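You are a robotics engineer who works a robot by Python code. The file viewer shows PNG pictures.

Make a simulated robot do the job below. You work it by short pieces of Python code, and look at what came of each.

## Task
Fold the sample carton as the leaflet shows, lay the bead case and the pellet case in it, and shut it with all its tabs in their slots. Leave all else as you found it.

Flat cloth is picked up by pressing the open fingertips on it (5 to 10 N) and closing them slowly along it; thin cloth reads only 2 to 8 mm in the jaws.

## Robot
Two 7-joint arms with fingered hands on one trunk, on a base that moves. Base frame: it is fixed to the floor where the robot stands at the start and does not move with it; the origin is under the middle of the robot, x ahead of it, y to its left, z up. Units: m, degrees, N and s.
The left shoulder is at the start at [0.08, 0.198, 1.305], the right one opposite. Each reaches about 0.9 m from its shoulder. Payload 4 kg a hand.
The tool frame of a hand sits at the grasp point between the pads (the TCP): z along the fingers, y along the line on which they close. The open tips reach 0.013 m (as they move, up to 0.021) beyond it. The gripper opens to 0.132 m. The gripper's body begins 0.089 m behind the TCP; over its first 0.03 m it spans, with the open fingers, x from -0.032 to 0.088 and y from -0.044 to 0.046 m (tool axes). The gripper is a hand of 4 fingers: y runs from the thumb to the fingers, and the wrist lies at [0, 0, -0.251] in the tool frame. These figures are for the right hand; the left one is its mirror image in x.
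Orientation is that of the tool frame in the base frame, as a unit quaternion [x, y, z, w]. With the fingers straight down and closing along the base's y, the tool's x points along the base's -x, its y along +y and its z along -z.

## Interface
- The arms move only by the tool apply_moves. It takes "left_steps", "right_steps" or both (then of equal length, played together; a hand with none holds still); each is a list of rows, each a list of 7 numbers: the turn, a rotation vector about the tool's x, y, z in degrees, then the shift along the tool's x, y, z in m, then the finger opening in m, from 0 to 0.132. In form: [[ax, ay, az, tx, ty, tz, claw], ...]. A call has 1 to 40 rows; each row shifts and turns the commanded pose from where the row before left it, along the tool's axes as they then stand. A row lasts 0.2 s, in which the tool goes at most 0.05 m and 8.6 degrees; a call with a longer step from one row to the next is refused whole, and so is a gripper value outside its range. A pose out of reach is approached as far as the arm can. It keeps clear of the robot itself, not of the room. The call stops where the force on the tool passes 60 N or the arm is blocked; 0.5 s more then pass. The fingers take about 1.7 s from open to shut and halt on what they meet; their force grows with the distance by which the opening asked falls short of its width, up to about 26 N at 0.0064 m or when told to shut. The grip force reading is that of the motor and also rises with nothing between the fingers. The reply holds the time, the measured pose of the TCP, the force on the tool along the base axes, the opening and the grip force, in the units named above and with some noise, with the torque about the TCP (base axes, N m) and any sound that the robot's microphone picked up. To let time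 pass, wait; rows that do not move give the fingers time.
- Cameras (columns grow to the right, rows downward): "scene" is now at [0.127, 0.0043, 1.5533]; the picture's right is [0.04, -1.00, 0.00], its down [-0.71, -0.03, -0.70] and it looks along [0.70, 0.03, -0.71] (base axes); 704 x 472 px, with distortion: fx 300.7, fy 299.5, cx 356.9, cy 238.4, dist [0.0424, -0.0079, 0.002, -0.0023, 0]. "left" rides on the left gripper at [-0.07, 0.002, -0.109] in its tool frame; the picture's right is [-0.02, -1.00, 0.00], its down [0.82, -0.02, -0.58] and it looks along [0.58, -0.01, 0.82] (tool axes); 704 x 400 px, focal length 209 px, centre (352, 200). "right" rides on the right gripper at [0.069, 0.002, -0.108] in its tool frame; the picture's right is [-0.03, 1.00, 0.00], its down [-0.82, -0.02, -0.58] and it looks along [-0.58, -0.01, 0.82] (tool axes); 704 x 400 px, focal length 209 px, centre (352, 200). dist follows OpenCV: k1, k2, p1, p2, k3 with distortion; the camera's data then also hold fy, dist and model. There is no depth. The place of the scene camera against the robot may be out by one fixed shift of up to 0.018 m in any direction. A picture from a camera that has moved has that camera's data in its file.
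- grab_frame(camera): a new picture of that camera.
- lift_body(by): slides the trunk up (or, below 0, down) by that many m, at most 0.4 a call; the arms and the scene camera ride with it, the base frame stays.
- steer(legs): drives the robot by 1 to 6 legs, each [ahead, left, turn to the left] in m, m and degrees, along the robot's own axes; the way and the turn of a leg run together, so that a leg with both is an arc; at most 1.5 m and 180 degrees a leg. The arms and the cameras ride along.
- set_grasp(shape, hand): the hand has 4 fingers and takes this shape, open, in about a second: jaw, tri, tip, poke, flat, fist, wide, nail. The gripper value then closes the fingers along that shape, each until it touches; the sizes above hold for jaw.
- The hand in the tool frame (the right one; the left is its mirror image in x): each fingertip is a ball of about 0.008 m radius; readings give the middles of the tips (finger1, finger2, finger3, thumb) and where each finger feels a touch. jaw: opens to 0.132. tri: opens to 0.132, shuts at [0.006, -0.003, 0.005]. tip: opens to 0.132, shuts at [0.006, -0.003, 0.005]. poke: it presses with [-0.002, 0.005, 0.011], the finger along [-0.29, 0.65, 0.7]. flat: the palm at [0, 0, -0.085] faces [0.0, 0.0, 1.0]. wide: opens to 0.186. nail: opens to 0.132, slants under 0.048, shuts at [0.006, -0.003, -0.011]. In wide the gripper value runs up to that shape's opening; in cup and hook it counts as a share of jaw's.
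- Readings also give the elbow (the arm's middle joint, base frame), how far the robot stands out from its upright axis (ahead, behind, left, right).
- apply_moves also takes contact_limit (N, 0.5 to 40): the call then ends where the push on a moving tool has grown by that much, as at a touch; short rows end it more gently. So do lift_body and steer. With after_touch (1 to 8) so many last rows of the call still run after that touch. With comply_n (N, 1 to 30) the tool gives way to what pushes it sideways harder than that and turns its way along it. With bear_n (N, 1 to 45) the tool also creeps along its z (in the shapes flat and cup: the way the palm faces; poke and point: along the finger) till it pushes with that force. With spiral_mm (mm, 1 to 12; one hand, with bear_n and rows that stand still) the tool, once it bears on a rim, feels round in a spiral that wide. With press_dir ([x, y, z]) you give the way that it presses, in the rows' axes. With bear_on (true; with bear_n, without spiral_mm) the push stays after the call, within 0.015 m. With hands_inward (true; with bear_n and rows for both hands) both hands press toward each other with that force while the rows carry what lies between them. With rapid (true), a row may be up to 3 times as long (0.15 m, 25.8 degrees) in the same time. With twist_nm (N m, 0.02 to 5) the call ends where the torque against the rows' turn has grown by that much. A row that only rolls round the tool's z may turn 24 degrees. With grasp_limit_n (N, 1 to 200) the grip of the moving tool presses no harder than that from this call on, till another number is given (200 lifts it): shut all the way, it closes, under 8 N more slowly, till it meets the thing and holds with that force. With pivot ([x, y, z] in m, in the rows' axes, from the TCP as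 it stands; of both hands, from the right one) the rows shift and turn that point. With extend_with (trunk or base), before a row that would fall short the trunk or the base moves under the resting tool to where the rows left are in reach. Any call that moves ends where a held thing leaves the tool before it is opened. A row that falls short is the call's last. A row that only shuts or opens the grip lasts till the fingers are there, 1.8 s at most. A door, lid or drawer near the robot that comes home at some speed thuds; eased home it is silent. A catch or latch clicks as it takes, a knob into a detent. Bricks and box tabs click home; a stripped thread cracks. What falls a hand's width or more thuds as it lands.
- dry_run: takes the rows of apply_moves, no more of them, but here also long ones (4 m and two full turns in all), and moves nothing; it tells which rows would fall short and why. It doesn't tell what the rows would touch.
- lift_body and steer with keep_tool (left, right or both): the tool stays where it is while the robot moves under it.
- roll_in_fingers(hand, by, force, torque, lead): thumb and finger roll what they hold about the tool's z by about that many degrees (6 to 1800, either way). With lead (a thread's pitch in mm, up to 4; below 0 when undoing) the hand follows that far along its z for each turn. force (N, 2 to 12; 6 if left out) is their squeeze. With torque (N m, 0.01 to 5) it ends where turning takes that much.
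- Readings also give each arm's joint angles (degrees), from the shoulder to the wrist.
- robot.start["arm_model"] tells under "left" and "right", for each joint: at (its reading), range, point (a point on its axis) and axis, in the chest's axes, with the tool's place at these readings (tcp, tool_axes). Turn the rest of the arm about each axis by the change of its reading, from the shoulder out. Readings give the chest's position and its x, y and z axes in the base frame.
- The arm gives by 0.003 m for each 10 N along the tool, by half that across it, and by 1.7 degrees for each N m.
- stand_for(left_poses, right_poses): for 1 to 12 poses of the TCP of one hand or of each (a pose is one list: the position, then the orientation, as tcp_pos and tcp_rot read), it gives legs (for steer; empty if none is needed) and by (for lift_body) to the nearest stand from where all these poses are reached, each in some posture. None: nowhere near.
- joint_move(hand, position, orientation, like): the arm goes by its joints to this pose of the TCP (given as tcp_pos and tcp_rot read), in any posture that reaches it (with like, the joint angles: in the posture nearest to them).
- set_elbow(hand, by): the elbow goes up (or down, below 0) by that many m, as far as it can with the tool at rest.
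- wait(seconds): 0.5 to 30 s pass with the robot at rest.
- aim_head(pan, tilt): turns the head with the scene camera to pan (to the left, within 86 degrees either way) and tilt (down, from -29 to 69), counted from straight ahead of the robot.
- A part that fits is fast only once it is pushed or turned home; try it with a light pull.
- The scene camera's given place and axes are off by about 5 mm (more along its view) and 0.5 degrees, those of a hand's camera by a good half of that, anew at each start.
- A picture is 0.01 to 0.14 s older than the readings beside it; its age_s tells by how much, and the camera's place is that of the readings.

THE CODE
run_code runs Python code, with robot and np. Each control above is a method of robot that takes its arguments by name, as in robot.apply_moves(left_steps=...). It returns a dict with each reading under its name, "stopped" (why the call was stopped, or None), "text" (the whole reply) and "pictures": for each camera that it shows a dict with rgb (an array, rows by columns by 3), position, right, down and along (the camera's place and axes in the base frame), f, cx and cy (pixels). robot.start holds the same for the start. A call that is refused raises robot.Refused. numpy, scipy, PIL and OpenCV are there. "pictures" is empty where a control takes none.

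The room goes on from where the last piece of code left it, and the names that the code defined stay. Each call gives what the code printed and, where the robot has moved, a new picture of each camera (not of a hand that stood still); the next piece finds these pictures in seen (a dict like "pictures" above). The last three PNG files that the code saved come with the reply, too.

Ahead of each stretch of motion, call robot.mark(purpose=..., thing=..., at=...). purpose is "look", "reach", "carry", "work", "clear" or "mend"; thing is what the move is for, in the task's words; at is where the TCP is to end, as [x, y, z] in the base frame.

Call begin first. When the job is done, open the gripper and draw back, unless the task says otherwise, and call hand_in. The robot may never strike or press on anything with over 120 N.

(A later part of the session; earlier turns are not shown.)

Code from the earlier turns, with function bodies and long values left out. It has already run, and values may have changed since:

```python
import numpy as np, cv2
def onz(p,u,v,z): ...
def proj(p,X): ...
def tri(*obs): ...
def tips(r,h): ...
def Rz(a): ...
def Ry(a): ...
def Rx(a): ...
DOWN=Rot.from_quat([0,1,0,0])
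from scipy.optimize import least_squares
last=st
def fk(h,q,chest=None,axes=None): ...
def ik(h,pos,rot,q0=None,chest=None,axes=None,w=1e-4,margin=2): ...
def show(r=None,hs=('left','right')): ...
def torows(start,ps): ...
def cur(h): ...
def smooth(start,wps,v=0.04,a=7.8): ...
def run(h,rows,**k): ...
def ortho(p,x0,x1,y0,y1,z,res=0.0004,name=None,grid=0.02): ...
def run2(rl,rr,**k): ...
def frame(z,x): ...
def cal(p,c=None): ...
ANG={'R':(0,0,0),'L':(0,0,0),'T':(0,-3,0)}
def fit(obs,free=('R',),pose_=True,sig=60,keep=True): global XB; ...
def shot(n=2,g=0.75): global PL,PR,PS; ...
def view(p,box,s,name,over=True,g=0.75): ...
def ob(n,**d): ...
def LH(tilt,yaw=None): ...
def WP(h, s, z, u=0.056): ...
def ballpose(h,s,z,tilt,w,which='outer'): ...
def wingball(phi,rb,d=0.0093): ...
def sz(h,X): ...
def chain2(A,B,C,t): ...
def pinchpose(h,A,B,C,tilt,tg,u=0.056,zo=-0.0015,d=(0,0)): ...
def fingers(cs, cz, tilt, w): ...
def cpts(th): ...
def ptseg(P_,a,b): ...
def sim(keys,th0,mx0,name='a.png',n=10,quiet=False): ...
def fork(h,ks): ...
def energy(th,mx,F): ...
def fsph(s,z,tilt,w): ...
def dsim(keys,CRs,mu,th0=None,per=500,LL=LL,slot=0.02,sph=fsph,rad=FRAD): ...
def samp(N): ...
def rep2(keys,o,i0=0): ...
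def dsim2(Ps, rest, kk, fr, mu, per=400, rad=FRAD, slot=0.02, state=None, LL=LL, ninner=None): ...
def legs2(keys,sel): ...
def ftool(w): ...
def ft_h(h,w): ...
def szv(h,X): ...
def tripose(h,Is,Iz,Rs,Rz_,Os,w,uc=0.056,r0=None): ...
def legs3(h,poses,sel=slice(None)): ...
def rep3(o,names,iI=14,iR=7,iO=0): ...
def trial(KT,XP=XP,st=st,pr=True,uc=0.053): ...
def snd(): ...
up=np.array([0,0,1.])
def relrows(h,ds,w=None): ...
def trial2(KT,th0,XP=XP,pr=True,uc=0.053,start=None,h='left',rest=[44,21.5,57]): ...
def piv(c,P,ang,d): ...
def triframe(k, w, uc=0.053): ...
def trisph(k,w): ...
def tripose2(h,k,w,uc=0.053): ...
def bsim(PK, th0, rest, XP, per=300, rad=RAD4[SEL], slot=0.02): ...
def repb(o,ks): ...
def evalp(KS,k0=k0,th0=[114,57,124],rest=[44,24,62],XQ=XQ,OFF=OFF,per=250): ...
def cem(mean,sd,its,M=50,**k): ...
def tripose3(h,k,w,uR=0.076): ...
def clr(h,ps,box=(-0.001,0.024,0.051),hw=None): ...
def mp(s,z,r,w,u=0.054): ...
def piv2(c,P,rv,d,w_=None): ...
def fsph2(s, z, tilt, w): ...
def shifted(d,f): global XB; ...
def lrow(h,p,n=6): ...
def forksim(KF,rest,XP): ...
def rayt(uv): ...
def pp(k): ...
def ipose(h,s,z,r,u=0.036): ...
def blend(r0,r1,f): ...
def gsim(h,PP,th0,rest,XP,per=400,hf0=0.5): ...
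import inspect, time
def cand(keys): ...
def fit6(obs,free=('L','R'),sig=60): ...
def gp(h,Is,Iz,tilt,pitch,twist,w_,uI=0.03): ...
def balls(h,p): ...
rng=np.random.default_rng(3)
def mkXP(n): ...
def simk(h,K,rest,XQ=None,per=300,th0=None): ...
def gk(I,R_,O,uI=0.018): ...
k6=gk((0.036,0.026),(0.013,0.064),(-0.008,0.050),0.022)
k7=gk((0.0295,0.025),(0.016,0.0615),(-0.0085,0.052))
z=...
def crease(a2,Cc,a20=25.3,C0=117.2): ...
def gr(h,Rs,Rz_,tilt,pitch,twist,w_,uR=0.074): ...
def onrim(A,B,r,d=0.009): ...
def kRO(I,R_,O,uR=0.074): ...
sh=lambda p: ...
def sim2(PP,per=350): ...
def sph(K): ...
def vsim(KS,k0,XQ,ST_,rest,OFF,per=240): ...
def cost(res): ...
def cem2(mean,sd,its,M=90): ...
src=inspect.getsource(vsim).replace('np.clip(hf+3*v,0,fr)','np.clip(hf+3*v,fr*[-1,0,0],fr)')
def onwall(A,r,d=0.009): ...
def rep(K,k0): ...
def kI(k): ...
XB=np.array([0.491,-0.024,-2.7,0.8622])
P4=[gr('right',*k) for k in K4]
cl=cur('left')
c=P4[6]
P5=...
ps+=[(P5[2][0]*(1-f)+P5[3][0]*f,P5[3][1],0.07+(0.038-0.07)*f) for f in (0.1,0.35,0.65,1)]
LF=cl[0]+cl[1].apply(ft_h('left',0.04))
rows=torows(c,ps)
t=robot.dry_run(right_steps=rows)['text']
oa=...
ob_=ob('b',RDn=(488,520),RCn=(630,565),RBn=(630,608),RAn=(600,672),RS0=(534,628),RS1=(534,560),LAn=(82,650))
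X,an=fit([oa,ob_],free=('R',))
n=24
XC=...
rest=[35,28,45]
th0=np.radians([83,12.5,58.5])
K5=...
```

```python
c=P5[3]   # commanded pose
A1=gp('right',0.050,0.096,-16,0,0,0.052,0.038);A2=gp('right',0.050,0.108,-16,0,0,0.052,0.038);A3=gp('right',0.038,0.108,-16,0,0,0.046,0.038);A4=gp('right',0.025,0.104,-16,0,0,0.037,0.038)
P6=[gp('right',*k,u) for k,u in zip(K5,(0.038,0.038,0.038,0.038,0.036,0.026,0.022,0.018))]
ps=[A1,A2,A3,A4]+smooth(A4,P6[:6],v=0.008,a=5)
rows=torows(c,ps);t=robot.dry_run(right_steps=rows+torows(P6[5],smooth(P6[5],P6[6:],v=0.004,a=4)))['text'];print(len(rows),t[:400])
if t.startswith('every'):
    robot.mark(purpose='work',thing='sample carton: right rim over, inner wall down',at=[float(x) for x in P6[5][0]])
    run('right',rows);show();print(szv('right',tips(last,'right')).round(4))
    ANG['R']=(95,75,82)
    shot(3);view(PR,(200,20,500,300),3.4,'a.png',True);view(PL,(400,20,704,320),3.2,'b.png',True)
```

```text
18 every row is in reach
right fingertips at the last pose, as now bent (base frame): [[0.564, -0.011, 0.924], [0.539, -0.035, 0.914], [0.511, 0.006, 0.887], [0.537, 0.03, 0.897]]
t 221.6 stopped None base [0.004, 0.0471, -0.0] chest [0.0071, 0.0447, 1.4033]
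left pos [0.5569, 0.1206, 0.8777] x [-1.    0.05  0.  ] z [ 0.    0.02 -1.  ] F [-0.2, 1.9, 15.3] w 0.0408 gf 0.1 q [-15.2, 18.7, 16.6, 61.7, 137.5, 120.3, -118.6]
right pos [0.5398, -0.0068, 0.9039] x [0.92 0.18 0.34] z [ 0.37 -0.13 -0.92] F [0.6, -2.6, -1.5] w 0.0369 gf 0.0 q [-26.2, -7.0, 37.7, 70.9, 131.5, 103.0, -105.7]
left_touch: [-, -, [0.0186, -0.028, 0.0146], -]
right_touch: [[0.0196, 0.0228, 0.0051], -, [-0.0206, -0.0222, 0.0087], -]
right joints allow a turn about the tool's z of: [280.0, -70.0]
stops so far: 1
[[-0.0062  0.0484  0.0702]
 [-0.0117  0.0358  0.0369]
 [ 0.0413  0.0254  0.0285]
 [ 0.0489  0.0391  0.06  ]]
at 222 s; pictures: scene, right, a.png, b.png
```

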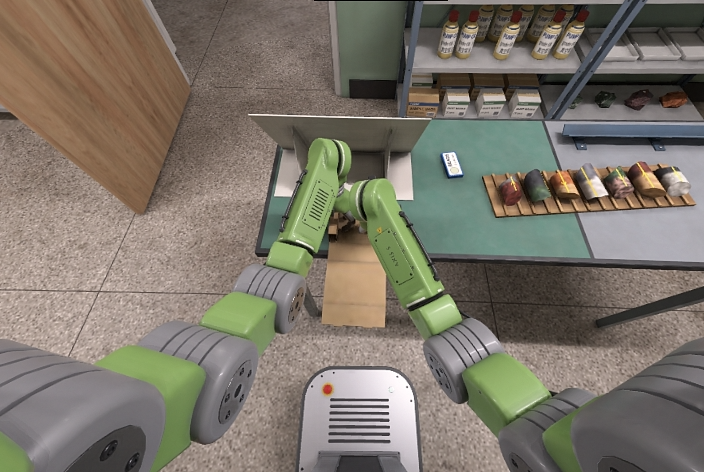

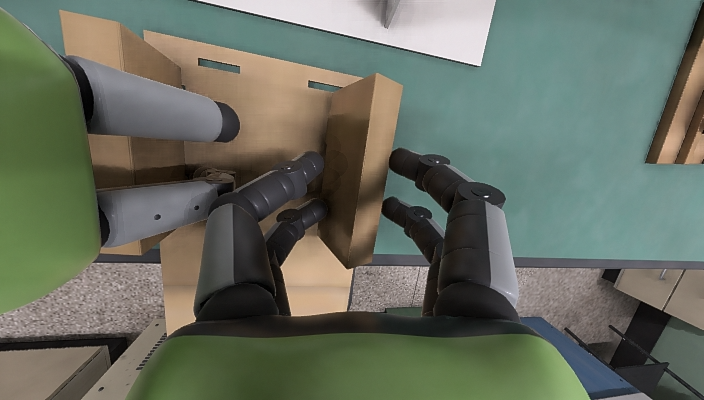

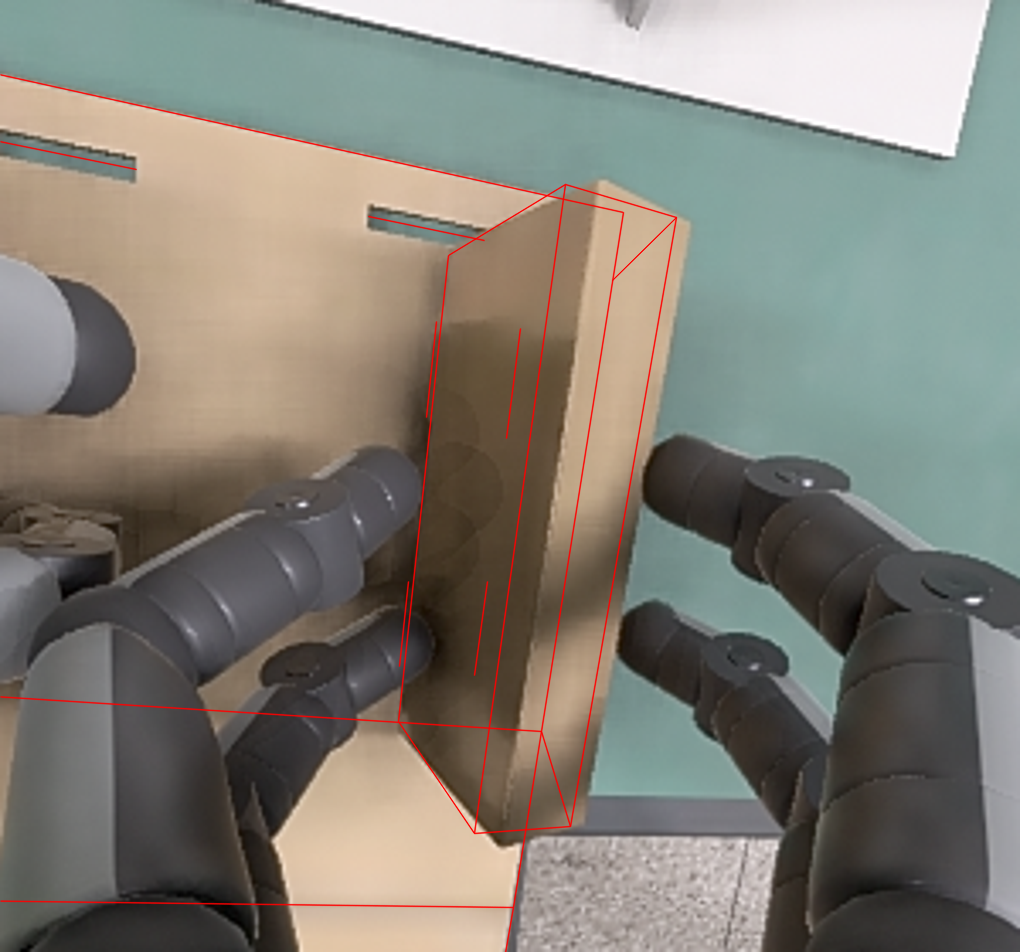

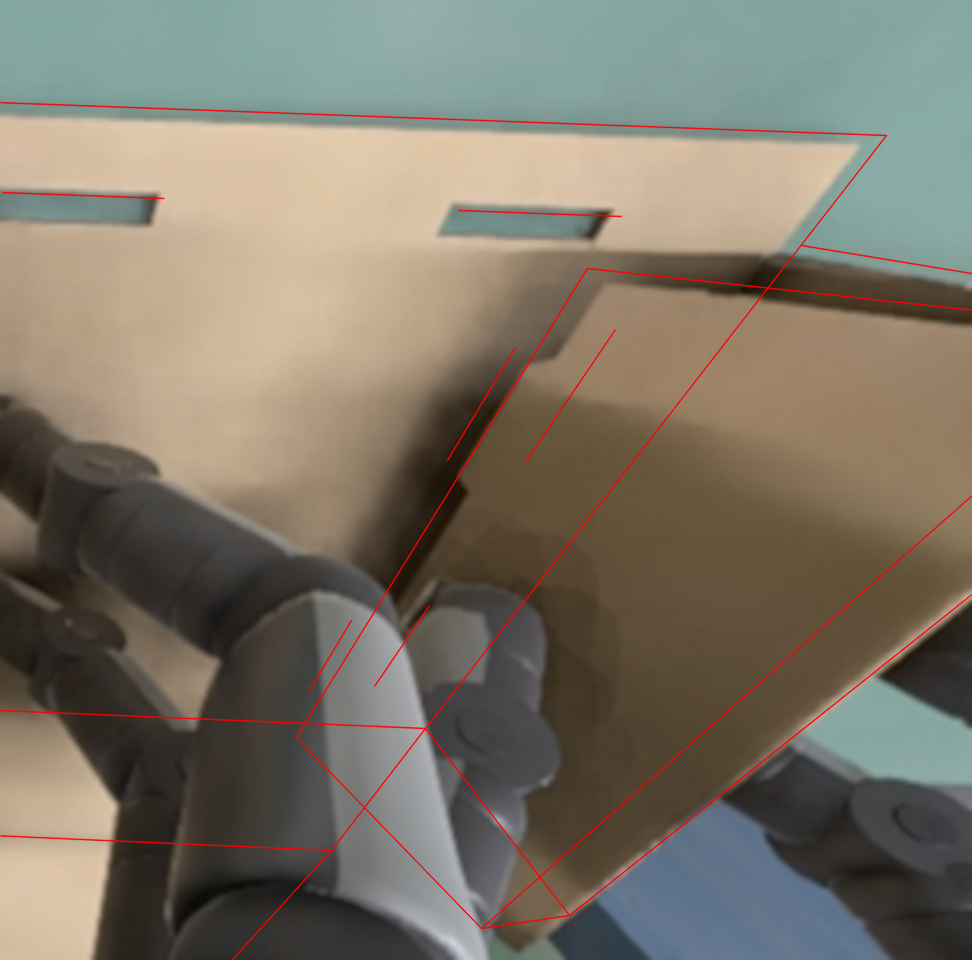

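```python
view(PR,(200,20,500,300),3.4,'a.png',False)
oa=ob('a',RBf=(690,222),RCf=(602,180),RDf=(450,256),RBn=(584,825),RCn=(505,846),RDn=(400,727),RF1=(369,215),LF1=(135,168))
ob_=ob('b',bFR=(860,144),RAf=(778,255),RDf=(605,284),RCn=(522,950),RF1=(446,221),RF0=(603,225),LF1=(157,209))
X,an=fit([oa,ob_],free=('R',),keep=False);print(cpts(an['R']).round(4))
X,an=fit([oa],free=('R',),keep=False);print(cpts(an['R']).round(4))
X,an=fit([ob_],free=('R',),keep=False);print(cpts(an['R']).round(4))
```

```text
pose [ 0.4914 -0.0221 -2.5804  0.8622] {'R': array([89.2, 70.6, 85.9])} rms 1.44
[[ 0.      0.    ]
 [-0.0007  0.0487]
 [ 0.0183  0.0557]
 [ 0.0386  0.0106]]
pose [ 0.4923 -0.0236 -2.698   0.8622] {'R': array([91.4, 65.8, 89.5])} rms 0.7
[[0.     0.    ]
 [0.0012 0.0487]
 [0.0198 0.0565]
 [0.0394 0.0111]]
pose [ 0.4908 -0.0212 -2.9886  0.8622] {'R': array([86.1, 75.5, 78.6])} rms 0.81
[[ 0.      0.    ]
 [-0.0033  0.0486]
 [ 0.0159  0.055 ]
 [ 0.0405  0.0121]]
at 222 s; pictures: a.png
```

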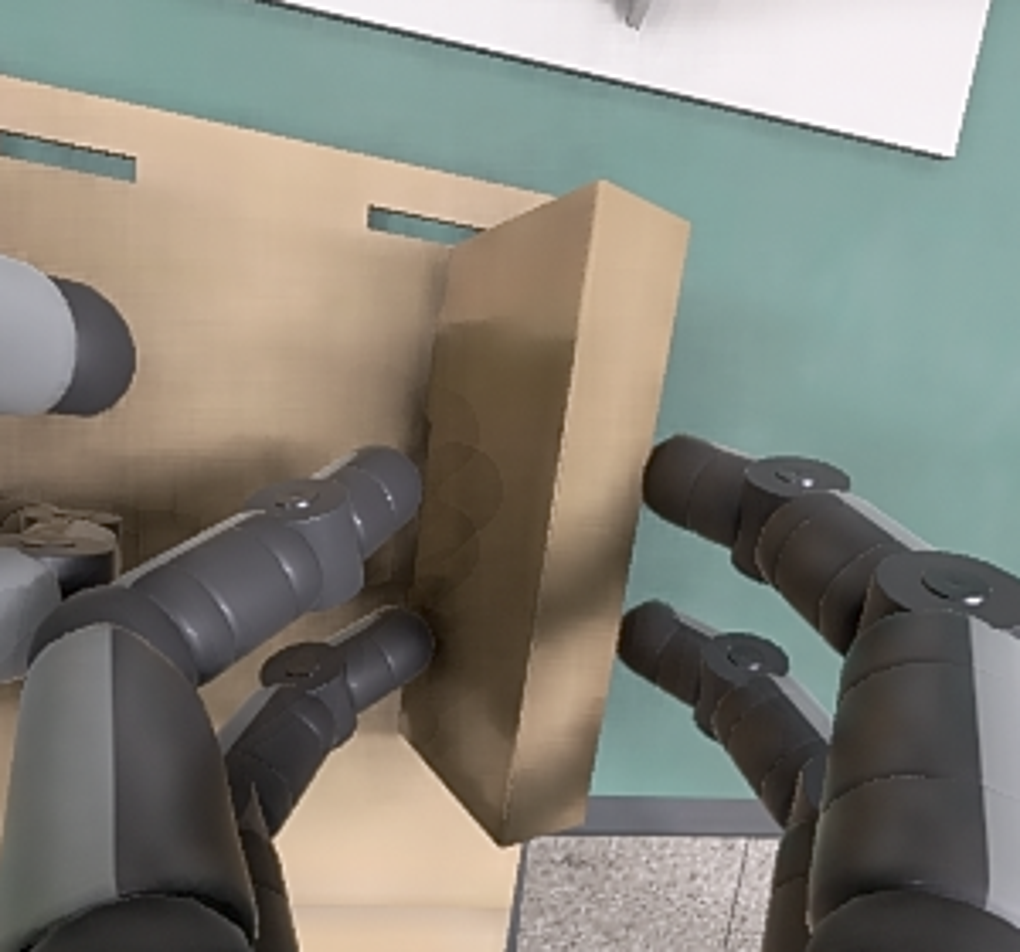

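```python
XB=np.array([0.492,-0.0233,-2.7,0.8622]);out=Rz(XB[2]).apply([0,1,0]);U=Rz(XB[2]).apply([1,0,0])
c=cur('right');c=(c[0]+out*0.001+up*0.0006,c[1],0.038)
kk5=gk((0.040,0.028),(0.001,0.0585),(-0.0105,0.043),0.025)
P7=[gp('right',*kk5),gp('right',*k6),gp('right',*k7)]
rows=torows(c,smooth(c,P7,v=0.004,a=4));t=robot.dry_run(right_steps=rows)['text'];print(len(rows),kk5,t[:200])
if t.startswith('every'):
    robot.mark(purpose='work',thing='sample carton: right inner wall over its slots',at=[float(x) for x in P7[-1][0]])
    run('right',rows);show();snd();print(szv('right',tips(last,'right')).round(4))
    ANG['R']=(91,80,96)
    shot(3);view(PR,(270,60,450,280),5,'a.png',False);view(PL,(480,40,704,330),3.6,'b.png',False)
```

```text
10 (0.04, 0.028, 9.4781, 29.484, 14.1336, 0.0379, 0.025) every row is in reach
right fingertips at the last pose, as now bent (base frame): [[0.564, -0.013, 0.925], [0.537, -0.035, 0.914], [0.511, 0.005, 0.887], [0.536, 0.028, 0.898]]
t 224.1 stopped None base [0.004, 0.0471, -0.0] chest [0.007, 0.0455, 1.4033]
left pos [0.5569, 0.1208, 0.8778] x [-1.    0.04  0.  ] z [-0.    0.02 -1.  ] F [-1.9, 1.7, 14.1] w 0.0398 gf 0.2 q [-15.2, 18.8, 16.6, 61.6, 137.6, 120.3, -118.6]
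right pos [0.5337, -0.0007, 0.9095] x [0.72 0.65 0.26] z [ 0.51 -0.23 -0.83] F [-0.1, 1.8, 0.0] w 0.0379 gf 0.0 q [-33.3, -12.1, 39.2, 71.9, 122.1, 96.1, -123.4]
left_touch: [-, -, [0.0186, -0.0277, 0.0134], -]
right_touch: [[0.018, 0.0237, 0.01], -, [-0.0228, -0.0233, 0.0066], -]
right joints allow a turn about the tool's z of: [300.0, -50.0]
stops so far: 1
[]
[[ 0.0162  0.0625  0.0704]
 [-0.0073  0.0515  0.0444]
 [ 0.0302  0.0258  0.0181]
 [ 0.055   0.0351  0.0412]]
at 224 s; pictures: scene, right, a.png, b.png
```

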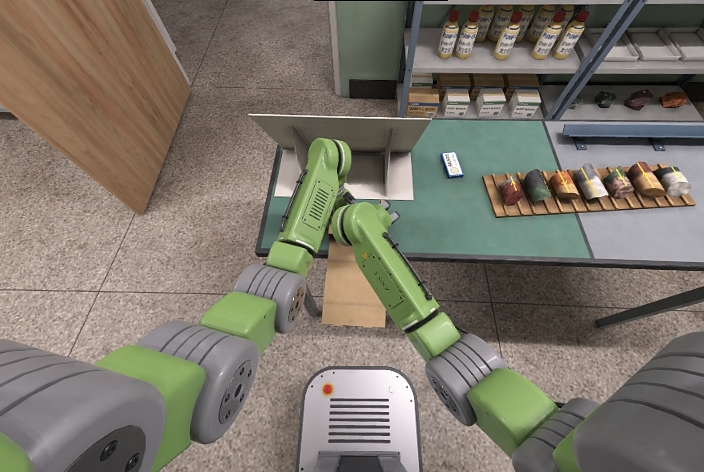

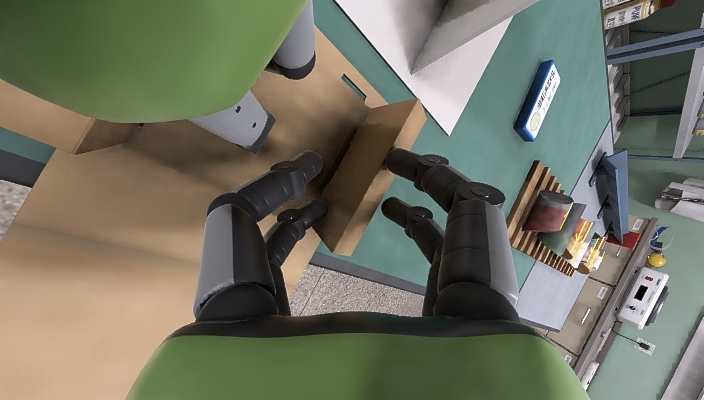

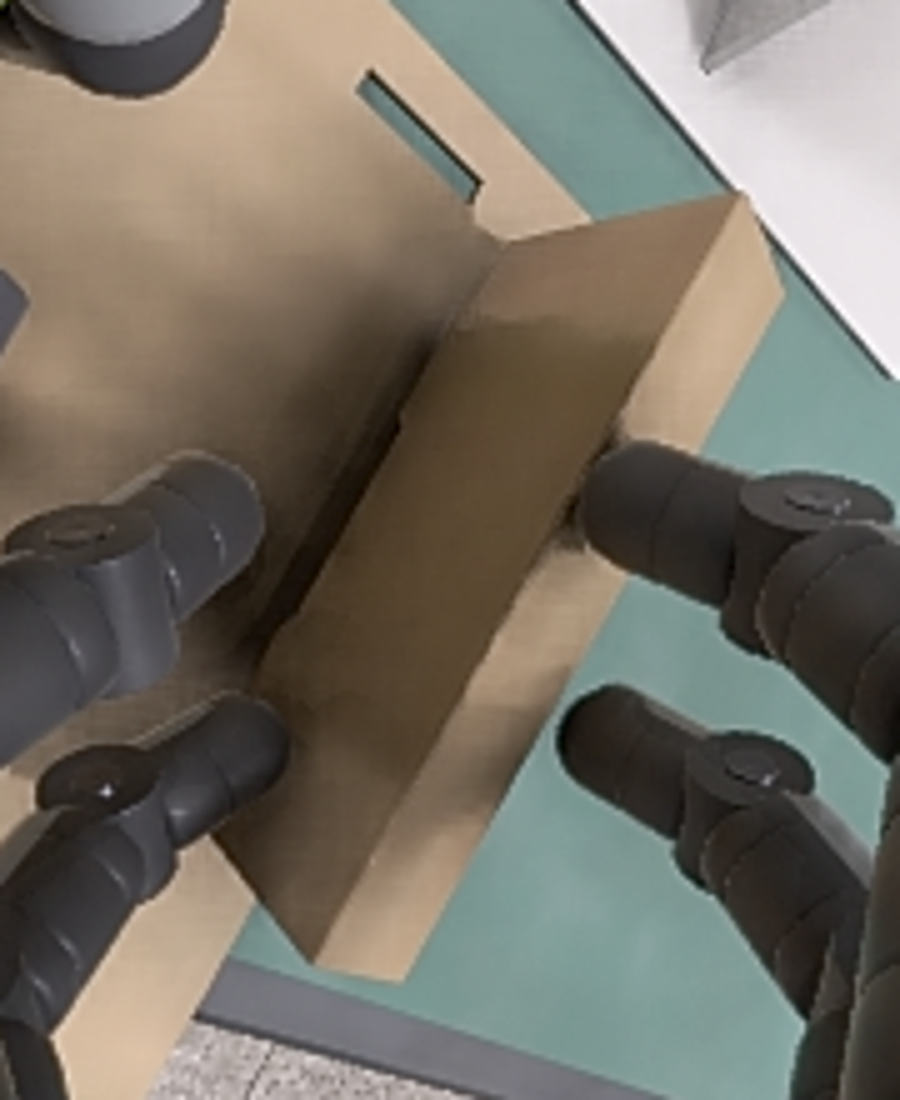

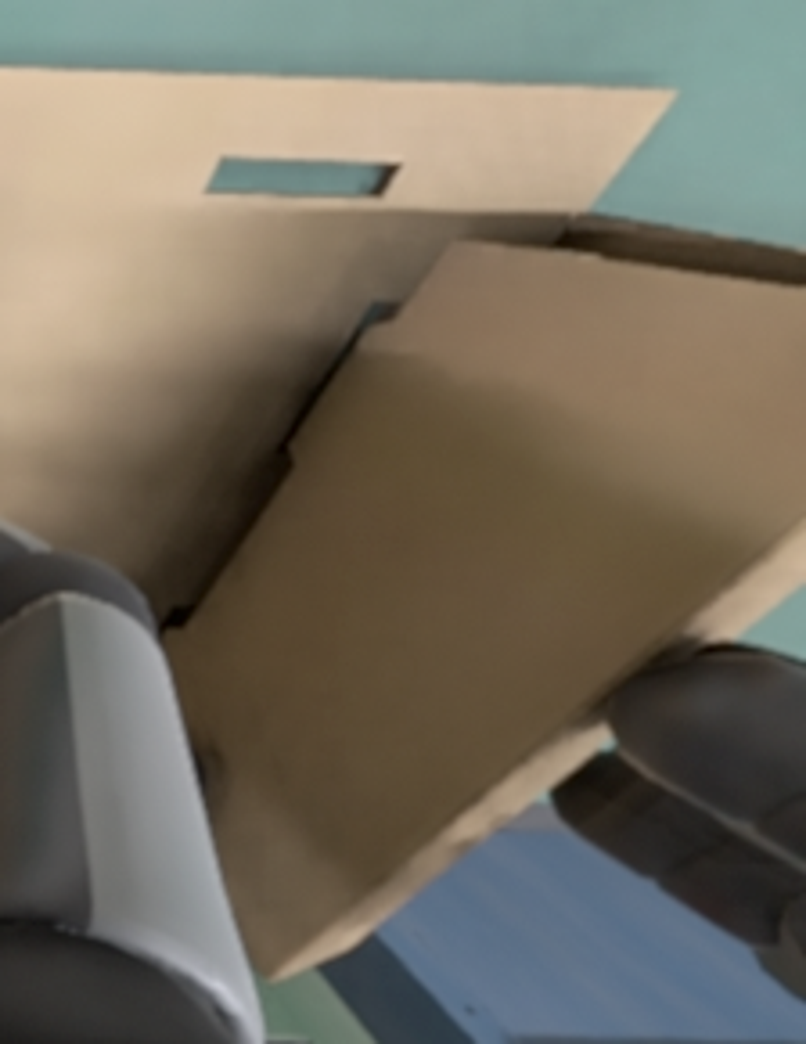

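```python
oa=ob('a',RBf=(786,290),RCf=(742,192),RDf=(503,243),RBn=(403,982),RCn=(316,965),RF1=(365,81),RF0=(476,193))
ob_=ob('b',bFR=(678,91),RAf=(585,213),RDf=(455,241),RCn=(272,980),RF1=(214,175),RF0=(391,180),RS3=(386,302))
for o_ in ([oa,ob_],[oa],[ob_]):
    X,an=fit(o_,free=('R',),keep=False);print(cpts(an['R']).round(4).tolist())
```

```text
pose [ 0.4919 -0.0217 -2.5608  0.8622] {'R': array([89.6, 74.5, 99.3])} rms 2.1
[[0.0, 0.0], [-0.0003, 0.0487], [0.0191, 0.0542], [0.0248, 0.0052]]
pose [ 0.4941 -0.0255 -2.2748  0.8622] {'R': array([ 92.9,  68.4, 103.6])} rms 0.49
[[0.0, 0.0], [0.0025, 0.0486], [0.0216, 0.0551], [0.026, 0.0059]]
pose [ 0.491  -0.0205 -3.2073  0.8622] {'R': array([88. , 79.8, 95.8])} rms 0.63
[[0.0, 0.0], [-0.0017, 0.0487], [0.0181, 0.0529], [0.0235, 0.0038]]
at 224 s; pictures: none, as the robot has not moved
```

```python
c=cur('right');T=tips(last,'right')
p1=piv2(c,T[0],-U*2.5,-up*0.001)
p2=(p1[0]-up*0.0085,p1[1],p1[2])
rows=lrow('right',p1,3)+torows(p1,smooth(p1,[p2],v=0.0015))
t=robot.dry_run(right_steps=rows)['text'];print(t[:300])
if t.startswith('every'):
    robot.mark(purpose='work',thing='sample carton: press the right tabs home',at=[float(x) for x in p2[0]])
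    run('right',rows);show();snd();print(szv('right',tips(last,'right')).round(4))
    shot(3);view(PR,(270,60,450,280),5,'a.png',False);view(PL,(480,40,704,330),3.6,'b.png',False)
```

```text
every row is in reach
right fingertips at the last pose, as now bent (base frame): [[0.563, -0.012, 0.916], [0.537, -0.035, 0.906], [0.511, 0.003, 0.878], [0.537, 0.027, 0.886]]
t 226.8 stopped None base [0.004, 0.0471, -0.0] chest [0.0064, 0.0464, 1.4006]
left pos [0.5569, 0.1208, 0.8778] x [-1.    0.04  0.  ] z [ 0.    0.03 -1.  ] F [0.3, 1.1, 13.4] w 0.0398 gf 0.0 q [-15.2, 17.6, 19.7, 59.4, 137.8, 119.9, -118.3]
right pos [0.5344, -0.0021, 0.9064] x [0.71 0.66 0.24] z [ 0.52 -0.26 -0.81] F [-0.9, 1.7, 3.8] w 0.0379 gf 0.0 q [-34.4, -9.0, 33.9, 74.1, 119.0, 97.5, -124.1]
left_touch: [-, -, [0.0184, -0.0285, 0.0143], -]
right_touch: [[0.0135, 0.027, 0.0138], -, [-0.023, -0.0229, 0.0072], -]
right joints allow a turn about the tool's z of: [300.0, -40.0]
heard: click, click
stops so far: 1
['heard: click, click']
[[ 0.0167  0.0602  0.0696]
 [-0.0085  0.0498  0.0453]
 [ 0.0288  0.0219  0.0183]
 [ 0.0531  0.0308  0.0419]]
at 227 s; pictures: scene, right, a.png, b.png
```

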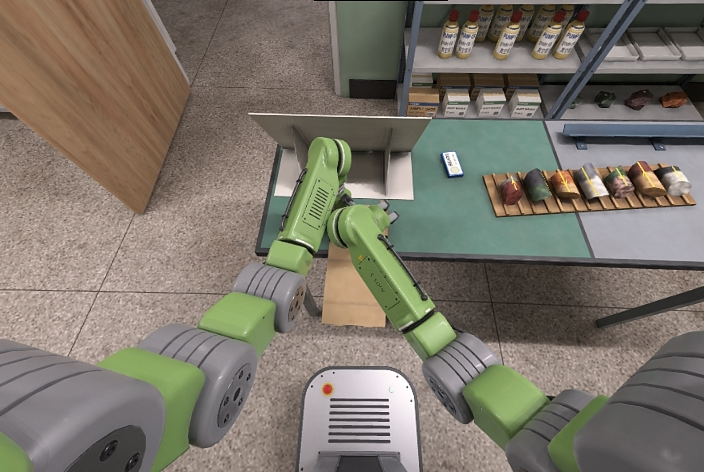

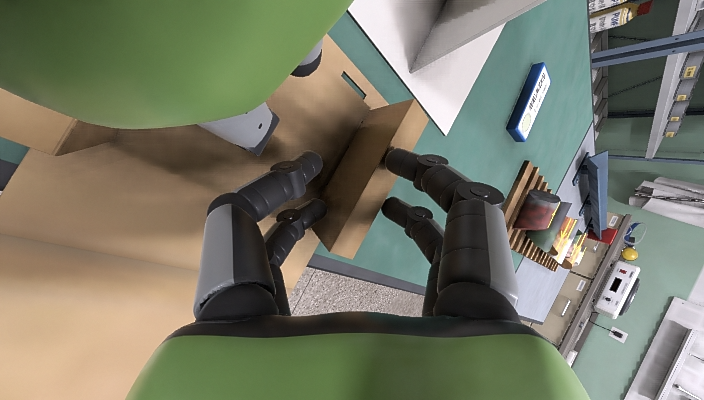

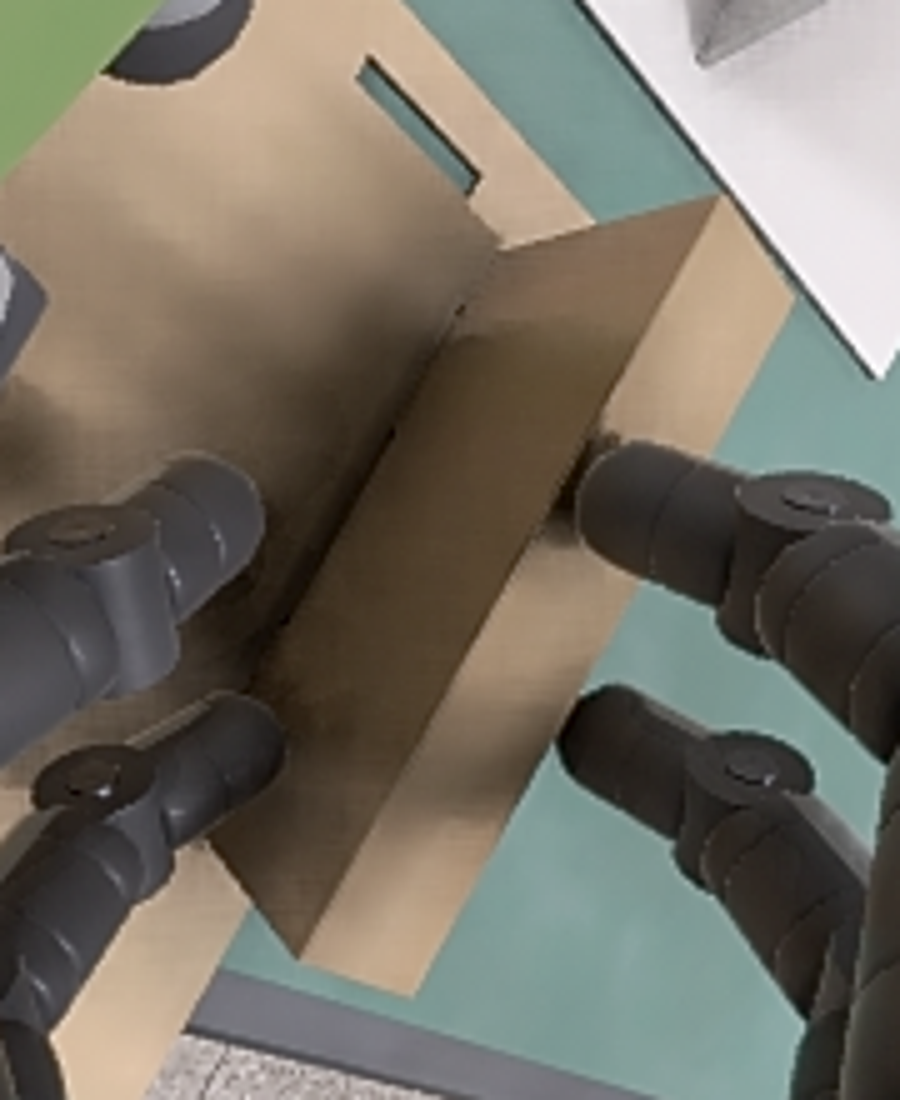

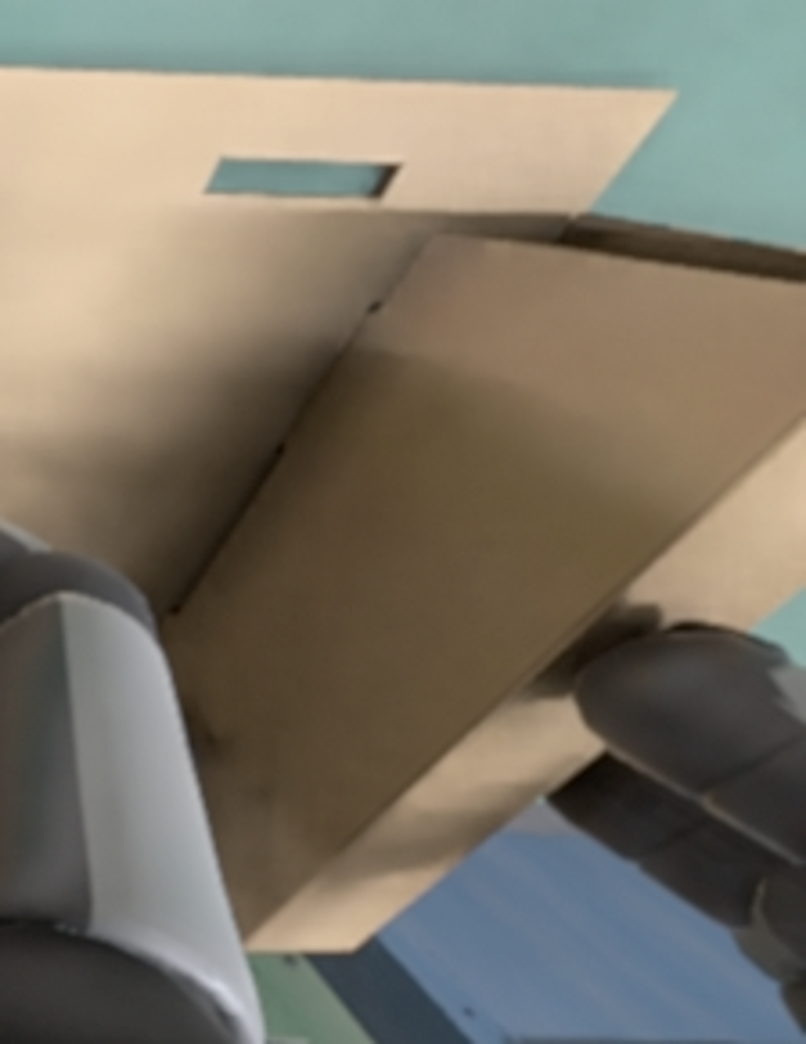

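```python
am=robot.start['arm_model']
for j in (am['right']['joints'] if 'joints' in am['right'] else am['right']): print(j)
print({k:v for k,v in am['right'].items() if k!='joints'} if isinstance(am['right'],dict) else '')
print(ftool(0.132)[:7].round(3),ftool(0.12)[:7].round(3))
print(robot.start['right_joint angles'],robot.start['right_tcp_pos'],robot.start['right_tcp_rot'])
```

```text
at
range
point
axis
slides
tcp
tool_axes
{'at': [-7.53, -57.66, 94.98, 80.77, 105.84, 163.86, 23.37], 'range': [[-107.0, 107.0], [-66.0, 124.0], [-26.0, 95.0], [2.0, 147.0], [-164.0, 164.0], [-164.0, 164.0], [-172.0, 172.0]], 'point': [[0.079, -0.1975, 0.1002], [0.079, -0.1975, 0.0002], [-0.0616, -0.2161, -0.0897], [0.0678, -0.199, -0.2014], [0.1701, -0.1855, -0.1871], [0.3515, -0.1615, -0.0893], [0.3516, -0.1615, -0.1593]], 'axis': [[0.0007, 0.0, -1.0], [0.1311, -0.9914, 0.0001], [0.1311, -0.9914, 0.0001], [0.1311, -0.9914, 0.0001], [0.8743, 0.1156, 0.4714], [0.7957, 0.3435, -0.4989], [0.0014, 0.0003, -1.0]], 'slides': [False, False, False, False, False, False, False], 'tcp': [0.3518, -0.1614, -0.3406], 'tool_axes': [[-1.0, 0.0002, -0.0014], [0.0002, 1.0, 0.0003], [0.0014, 0.0003, -1.0]]}
[[ 0.018  0.074  0.005]
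 [ 0.018  0.075 -0.005]
 [ 0.018  0.075 -0.016]
 [ 0.018  0.072 -0.026]
 [ 0.018  0.069 -0.037]
 [ 0.018  0.066 -0.047]
 [ 0.018  0.048 -0.068]] [[ 0.018  0.068  0.005]
 [ 0.018  0.069 -0.005]
 [ 0.018  0.071 -0.016]
 [ 0.018  0.068 -0.027]
 [ 0.018  0.066 -0.037]
 [ 0.018  0.063 -0.048]
 [ 0.018  0.046 -0.068]]
[-7.5, -57.7, 95.0, 80.8, 105.8, 163.9, 23.4] [0.3535, -0.1612, 0.9631] [0.0, 1.0, 0.0, 0.0]
at 227 s; pictures: none, as the robot has not moved
```

```python
def RV(yaw,pitch=0,tilt=0): return Ry(-pitch)*Rx(-tilt)*Rz(yaw)*Rz(180)*DOWN   # right hand; yaw 0: camera ahead; -90: camera to the right; pitch>0: wrist toward the robot
def P7_(p,r): return [float(x) for x in np.r_[p,r.as_quat()]]
print(robot.stand_for(right_poses=[P7_([0.78,-0.25,0.873],RV(5)),P7_([0.58,0.08,0.875],RV(-93))])['text'])
print(robot.stand_for(right_poses=[P7_([0.905,0.239,0.873],RV(-79))])['text'])
print(robot.stand_for(right_poses=[P7_([0.28,0.06,0.865],RV(-93,20)),P7_([0.50,0.06,1.08],RV(-93,20)),P7_([0.65,0.06,0.94],RV(-93,20)),P7_([0.555,0.08,0.88],RV(-93,0))])['text'])
def tst(h,p,r,base,cz,hd=0,q0=None):
    ax=Rz(hd).as_matrix().T;ch=[base[0],base[1],cz];q,e,a=ik(h,np.array(p),r,q0=q0,chest=ch,axes=ax);pts=fk(h,q,ch,ax)[2]
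    return 'err %.3f %.1f q %s elbow %s'%(e,a,q.round(0).astype(int).tolist(),pts[3].round(2).tolist())
q0=[-10,10,35,55,140,125,-110]
for bx,cz in[(0.10,1.40),(0.10,1.30),(0.10,1.25),(0.12,1.30),(0.12,1.35)]:
    print(bx,cz,tst('right',[0.78,-0.25,0.873],RV(5,0),(bx,0.047),cz,q0=q0),'|',tst('right',[0.78,-0.25,0.873],RV(5,8),(bx,0.047),cz,q0=q0))
```

```text
legs: [[0.225, 0.0, 0.0]]
by: -0.1
legs: [[0.45, 0.6, 0.0]]
by: 0.0
legs: [[0.075, 0.075, 0.0]]
by: 0.0
0.1 1.4 err 0.010 3.1 q [9, 65, -12, 19, 157, 81, -128] elbow [0.48, -0.2, 1.26] | err 0.000 0.0 q [10, 49, 3, 27, 157, 84, -130] elbow [0.46, -0.2, 1.22]
0.1 1.3 err 0.000 0.0 q [9, 55, 9, 26, 145, 109, -139] elbow [0.48, -0.2, 1.16] | err 0.000 0.0 q [10, 38, 23, 37, 146, 109, -140] elbow [0.44, -0.2, 1.12]
0.1 1.25 err 0.000 0.0 q [9, 52, 18, 27, 139, 120, -145] elbow [0.48, -0.2, 1.12] | err 0.000 0.0 q [10, 37, 30, 37, 141, 118, -145] elbow [0.44, -0.2, 1.08]
0.12 1.3 err 0.000 0.0 q [10, 44, 20, 31, 141, 116, -143] elbow [0.48, -0.2, 1.14] | err 0.000 0.0 q [10, 31, 29, 41, 144, 113, -142] elbow [0.44, -0.19, 1.1]
0.12 1.35 err 0.000 0.0 q [10, 48, 10, 28, 147, 104, -137] elbow [0.48, -0.2, 1.18] | err 0.000 0.0 q [10, 33, 22, 39, 149, 103, -138] elbow [0.44, -0.19, 1.14]
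at 227 s; pictures: scene
```

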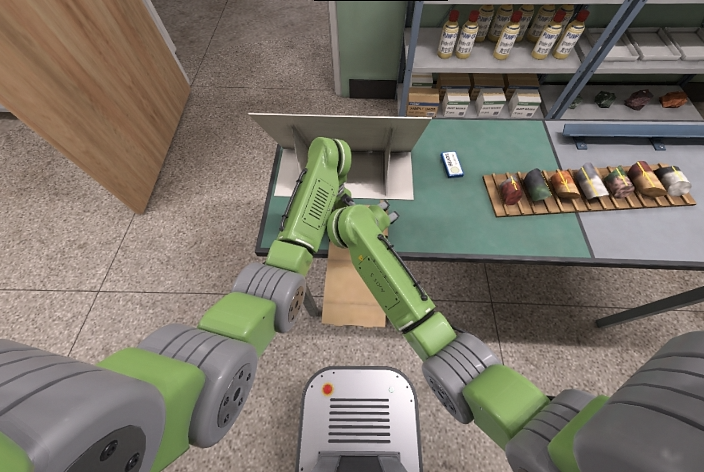

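```python
r_=frame([-0.01,-0.31,-0.95],[-1,0.07,-0.01]);p_=np.array([0.5463,0.1896,0.9561])
cam=dict(position=p_+r_.apply([-0.07,0.002,-0.109]),right=r_.apply([-0.02,-1,0]),down=r_.apply([0.82,-0.02,-0.58]),along=r_.apply([0.58,-0.01,0.82]))
for uv in [(345,218),(385,330)]:
    d=cam['along']+cam['right']*(uv[0]-352)/209+cam['down']*(uv[1]-200)/209;s=(0.047-cam['position'][1])/d[1];print((cam['position']+s*d).round(3))
shot(5)
view(PR,(490,45,570,160),8,'a.png',False);view(PS,(425,135,485,195),14,'b.png',False)
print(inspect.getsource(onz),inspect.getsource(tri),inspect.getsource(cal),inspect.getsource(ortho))
```

```text
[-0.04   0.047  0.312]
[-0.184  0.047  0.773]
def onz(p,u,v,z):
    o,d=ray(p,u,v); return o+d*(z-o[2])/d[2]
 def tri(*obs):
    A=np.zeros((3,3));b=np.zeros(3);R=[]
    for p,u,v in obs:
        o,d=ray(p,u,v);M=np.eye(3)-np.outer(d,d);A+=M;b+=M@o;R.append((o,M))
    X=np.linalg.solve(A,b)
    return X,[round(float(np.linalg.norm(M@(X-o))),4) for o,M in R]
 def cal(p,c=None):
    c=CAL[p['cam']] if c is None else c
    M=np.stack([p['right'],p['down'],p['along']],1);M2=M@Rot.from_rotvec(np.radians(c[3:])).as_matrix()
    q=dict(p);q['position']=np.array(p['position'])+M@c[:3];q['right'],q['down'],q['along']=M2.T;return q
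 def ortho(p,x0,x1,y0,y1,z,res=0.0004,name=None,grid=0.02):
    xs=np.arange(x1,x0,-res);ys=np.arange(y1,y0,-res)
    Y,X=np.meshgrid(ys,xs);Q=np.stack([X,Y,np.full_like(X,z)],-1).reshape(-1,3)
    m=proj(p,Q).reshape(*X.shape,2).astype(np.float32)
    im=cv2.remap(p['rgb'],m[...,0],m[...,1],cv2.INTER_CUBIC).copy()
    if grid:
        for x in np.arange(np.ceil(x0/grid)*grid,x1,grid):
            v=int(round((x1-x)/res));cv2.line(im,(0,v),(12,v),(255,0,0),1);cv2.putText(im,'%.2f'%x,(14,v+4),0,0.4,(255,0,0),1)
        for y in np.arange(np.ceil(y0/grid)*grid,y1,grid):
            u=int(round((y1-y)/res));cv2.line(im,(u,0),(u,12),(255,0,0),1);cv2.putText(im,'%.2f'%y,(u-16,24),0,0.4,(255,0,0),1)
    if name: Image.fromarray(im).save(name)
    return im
at 227 s; pictures: a.png, b.png
```

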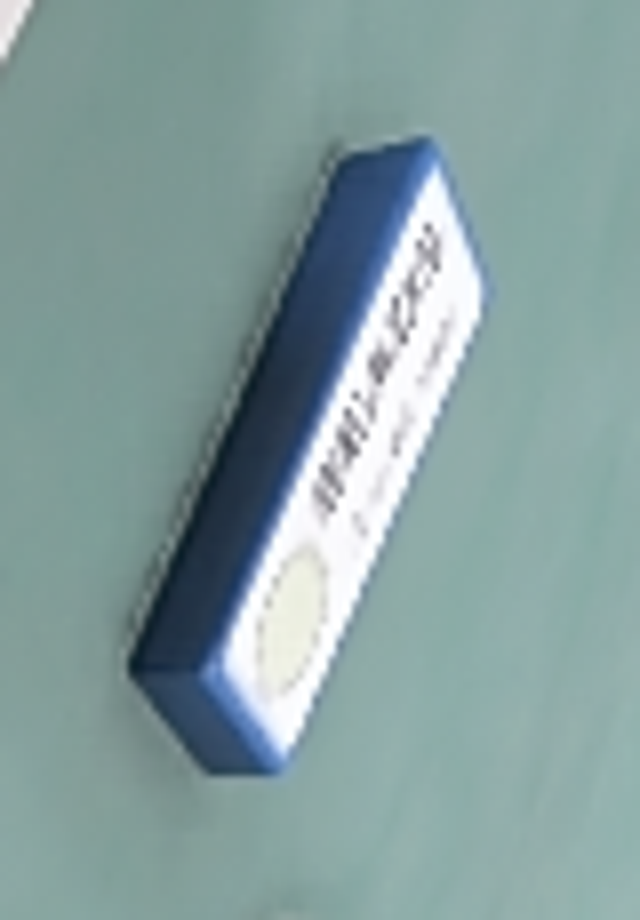

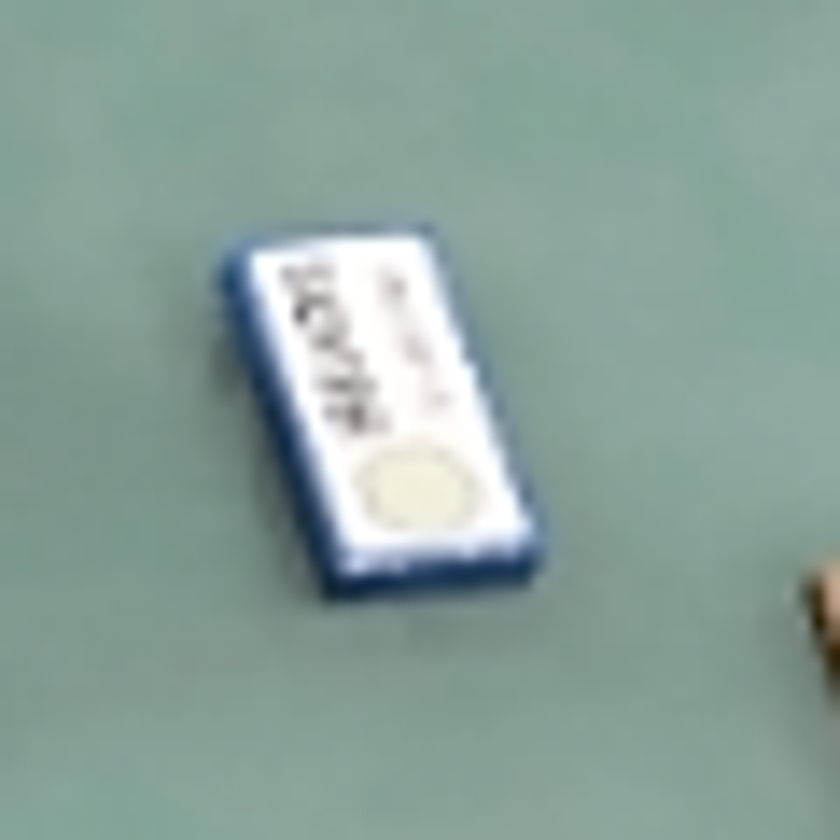

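```python
ZT=0.8605
def boxpts(x):
    cx,cy,yaw,L,Wc,H,z0=x;d={}
    for a,na in((1,'F'),(-1,'N')):
        for b,nb in((1,'L'),(-1,'R')):
            for zz,nz in((H,'t'),(0,'b')): d[na+nb+nz]=np.array([cx,cy,z0+zz])+Rz(yaw).apply([a*L/2,b*Wc/2,0])
    return d
def fitbox(obs,x0,sig=(.05,.05,30,.02,.02,.01,.0007)):
    x0=np.array(x0,float)
    def r(x):
        m=boxpts(x);o_=[]
        for p,o in obs: o_+=list((proj(cal(p),np.array([m[k] for k in o]))-np.array(list(o.values()))).ravel())
        return np.r_[o_,(x-x0)/np.array(sig)]
    s=least_squares(r,x0,x_scale=[.001,.001,1,.001,.001,.001,.001]);print(s.x.round(4),'rms',np.sqrt(np.mean(s.fun**2)).round(2));return s.x
oa=ob('a',FLb=(340,155),FLt=(428,135),FRt=(495,290),NLb=(127,668),NLt=(203,668),NRt=(283,773),NRb=(210,774))
ob_=ob('b',FLt=(232,240),FRt=(436,222),NRt=(548,548),NLt=(338,575),NLb=(325,602),NRb=(535,585))
xb=fitbox([oa,ob_],[0.78,-0.25,5,0.1,0.047,0.015,ZT]);fitbox([oa],xb);fitbox([ob_],xb)
```

```text
[ 0.7783 -0.2421  7.8409  0.0966  0.0476  0.0119  0.86  ] rms 0.55
[ 0.7779 -0.2407  8.1551  0.0958  0.047   0.0124  0.86  ] rms 0.16
[ 0.7757 -0.244   6.6305  0.0982  0.0476  0.0111  0.86  ] rms 0.1
at 227 s; pictures: none, as the robot has not moved
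```

```python
c=cur('right');T=tips(last,'right')
p1=piv2(c,T[0],U*4.0,up*0.002);p2=(p1[0]+up*0.007,p1[1],p1[2])
b0=(p2[0]-up*0.004,p2[1],p2[2])    # about where the hand really is then
q=[(b0[0]+up*0.003+out*0.0015,b0[1],0.046),(b0[0]+up*0.014+out*0.002,b0[1],0.055),(b0[0]+up*0.042+out*0.001,b0[1],0.06)]
pre=(np.array([0.60,-0.215,0.975]),RV(7.8,0),0.066)
pr=q+smooth(q[-1],[(np.array([0.55,-0.10,0.975]),blend(q[-1][1],pre[1],0.55),0.063),pre],v=0.035,a=7.8)
print(clr('right',pr)[:7])
rr=lrow('right',p1,2)+torows(p1,smooth(p1,[p2],v=0.0024))+torows(b0,pr)
cl=cur('left');park=(np.array([0.42,0.34,1.0]),LH(-8,0),0.06)
s0=(cl[0]+out*0.025,cl[1],0.04)
pl=[(s0[0]+up*0.02,s0[1],0.04),(s0[0]+up*0.058,s0[1],0.04)];pl+=smooth(pl[-1],[park],v=0.04,a=7.8)
rl=z(0.04,7)+relrows('left',[up*0.005]+[out*d for d in(0.003,0.006,0.007,0.006,0.003)]+[up*0.005])+torows(s0,pl)
n=max(len(rl),len(rr));rl+=z(0.06,n-len(rl));rr+=z(0.066,n-len(rr))
t=robot.dry_run(left_steps=rl,right_steps=rr)['text'];print(n,t[:500])
print(tst('right',[0.778,-0.242,0.874],RV(8,0),(0.16,0.02),1.39,q0=q0))
```

```text
[(np.float64(2.9), 14), (np.float64(6.6), 14), (np.float64(12.5), 14), (np.float64(18.1), 14), (np.float64(30.9), 14), (np.float64(48.2), 21), (np.float64(67.4), 21)]
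23 right hand would fall short: row 8 (row 8: the arm would meet the other arm; short by 0.009 m and 0.0 degrees; another posture of the arm reaches the last pose; with extend_with the robot looks for a place from which the rows are in reach)
left fingertips at the last pose, as now bent (base frame): [[0.436, 0.367, 0.996], [0.4, 0.367, 0.996], [0.4, 0.312, 1.003], [0.437, 0.312, 1.003]]
right fingertips at the last pose, as now bent (base frame): [[0.622, -0.24, 0.971], [0.586, -0.245, 0.971], [0
err 0.000 0.0 q [7, 30, 21, 37, 146, 108, -139] elbow [0.48, -0.21, 1.17]
at 227 s; pictures: scene
```

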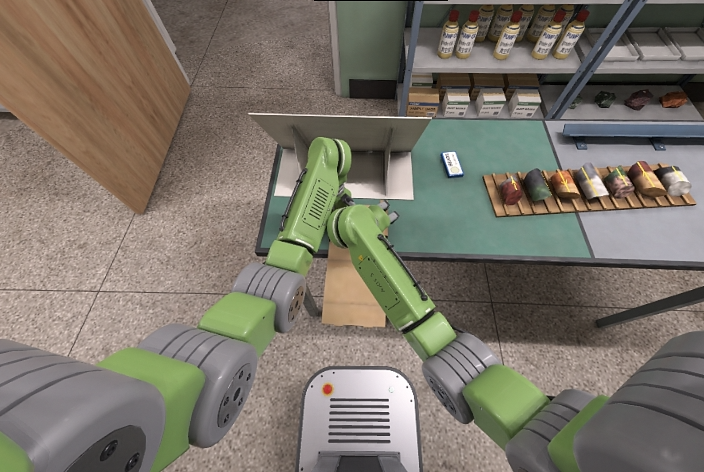

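```python
R0=T[0]+up*0.005
q=[piv2(b0,R0,U*a,up*dz+out*dy,w_) for a,dz,dy,w_ in[(2,0.003,0.001,0.046),(6,0.014,0.0005,0.055),(13,0.04,-0.004,0.06)]]
pr=q+smooth(q[-1],[(np.array([0.55,-0.10,0.975]),blend(q[-1][1],pre[1],0.55),0.063),pre],v=0.035,a=7.8)
print(clr('right',pr)[:7]);print([(balls('right',p)[:3,:2]*1e3).round().astype(int).tolist() for p in [b0]+pr[:5]])
rr=lrow('right',p1,2)+torows(p1,smooth(p1,[p2],v=0.0024))+torows(b0,pr)
rr+=z(0.066,n-len(rr))
t=robot.dry_run(left_steps=rl,right_steps=rr)['text'];print(n,t[:300])
if t.startswith('every'):
    robot.mark(purpose='clear',thing='sample carton: let go of the locked walls',at=[float(x) for x in pre[0]])
    run2(rl,rr);show();snd()
    XB=XB+np.r_[out[:2]*0.025,0,0];ANG['R']=(91,89,90);ANG['L']=(91,89,90)
    shot(3);view(PS,(290,170,430,340),6,'b.png',True)
```

```text
[(np.float64(3.2), 0), (np.float64(9.3), 14), (np.float64(18.2), 14), (np.float64(22.1), 14), (np.float64(34.7), 14), (np.float64(54.1), 21), (np.float64(72.0), 21)]
[[[31, 28], [16, 65], [-8, 54]], [[36, 30], [14, 69], [-10, 58]], [[41, 40], [10, 82], [-13, 69]], [[43, 69], [3, 108], [-18, 92]], [[15, 81], [-31, 114], [-50, 100]], [[-12, 92], [-65, 118], [-82, 107]]]
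23 every row is in reach
left fingertips at the last pose, as now bent (base frame): [[0.436, 0.367, 0.996], [0.4, 0.367, 0.996], [0.4, 0.312, 1.003], [0.437, 0.312, 1.003]]
right fingertips at the last pose, as now bent (base frame): [[0.622, -0.24, 0.971], [0.586, -0.245, 0.971], [0.579, -0.19, 0.972
t 232.5 stopped None base [0.004, 0.0471, -0.0] chest [0.0084, 0.0457, 1.4011]
left pos [0.4175, 0.3408, 1.0066] x [-1.  0. -0.] z [ 0.   -0.13 -0.99] F [-0.8, -0.4, 0.4] w 0.0594 gf 0.0 q [21.5, -32.1, 78.9, 66.1, 122.3, 154.2, -173.7]
right pos [0.6006, -0.2139, 0.9776] x [ 0.99  0.14 -0.01] z [-0.01  0.   -1.  ] F [-0.5, 0.2, 0.0] w 0.065 gf 0.0 q [7.0, 17.5, 41.8, 45.7, 131.1, 133.0, -153.9]
left joints allow a turn about the tool's z of: [10.0, -350.0]
right joints allow a turn about the tool's z of: [330.0, -20.0]
stops so far: 1
[]
at 233 s; pictures: scene, right, left, b.png
```

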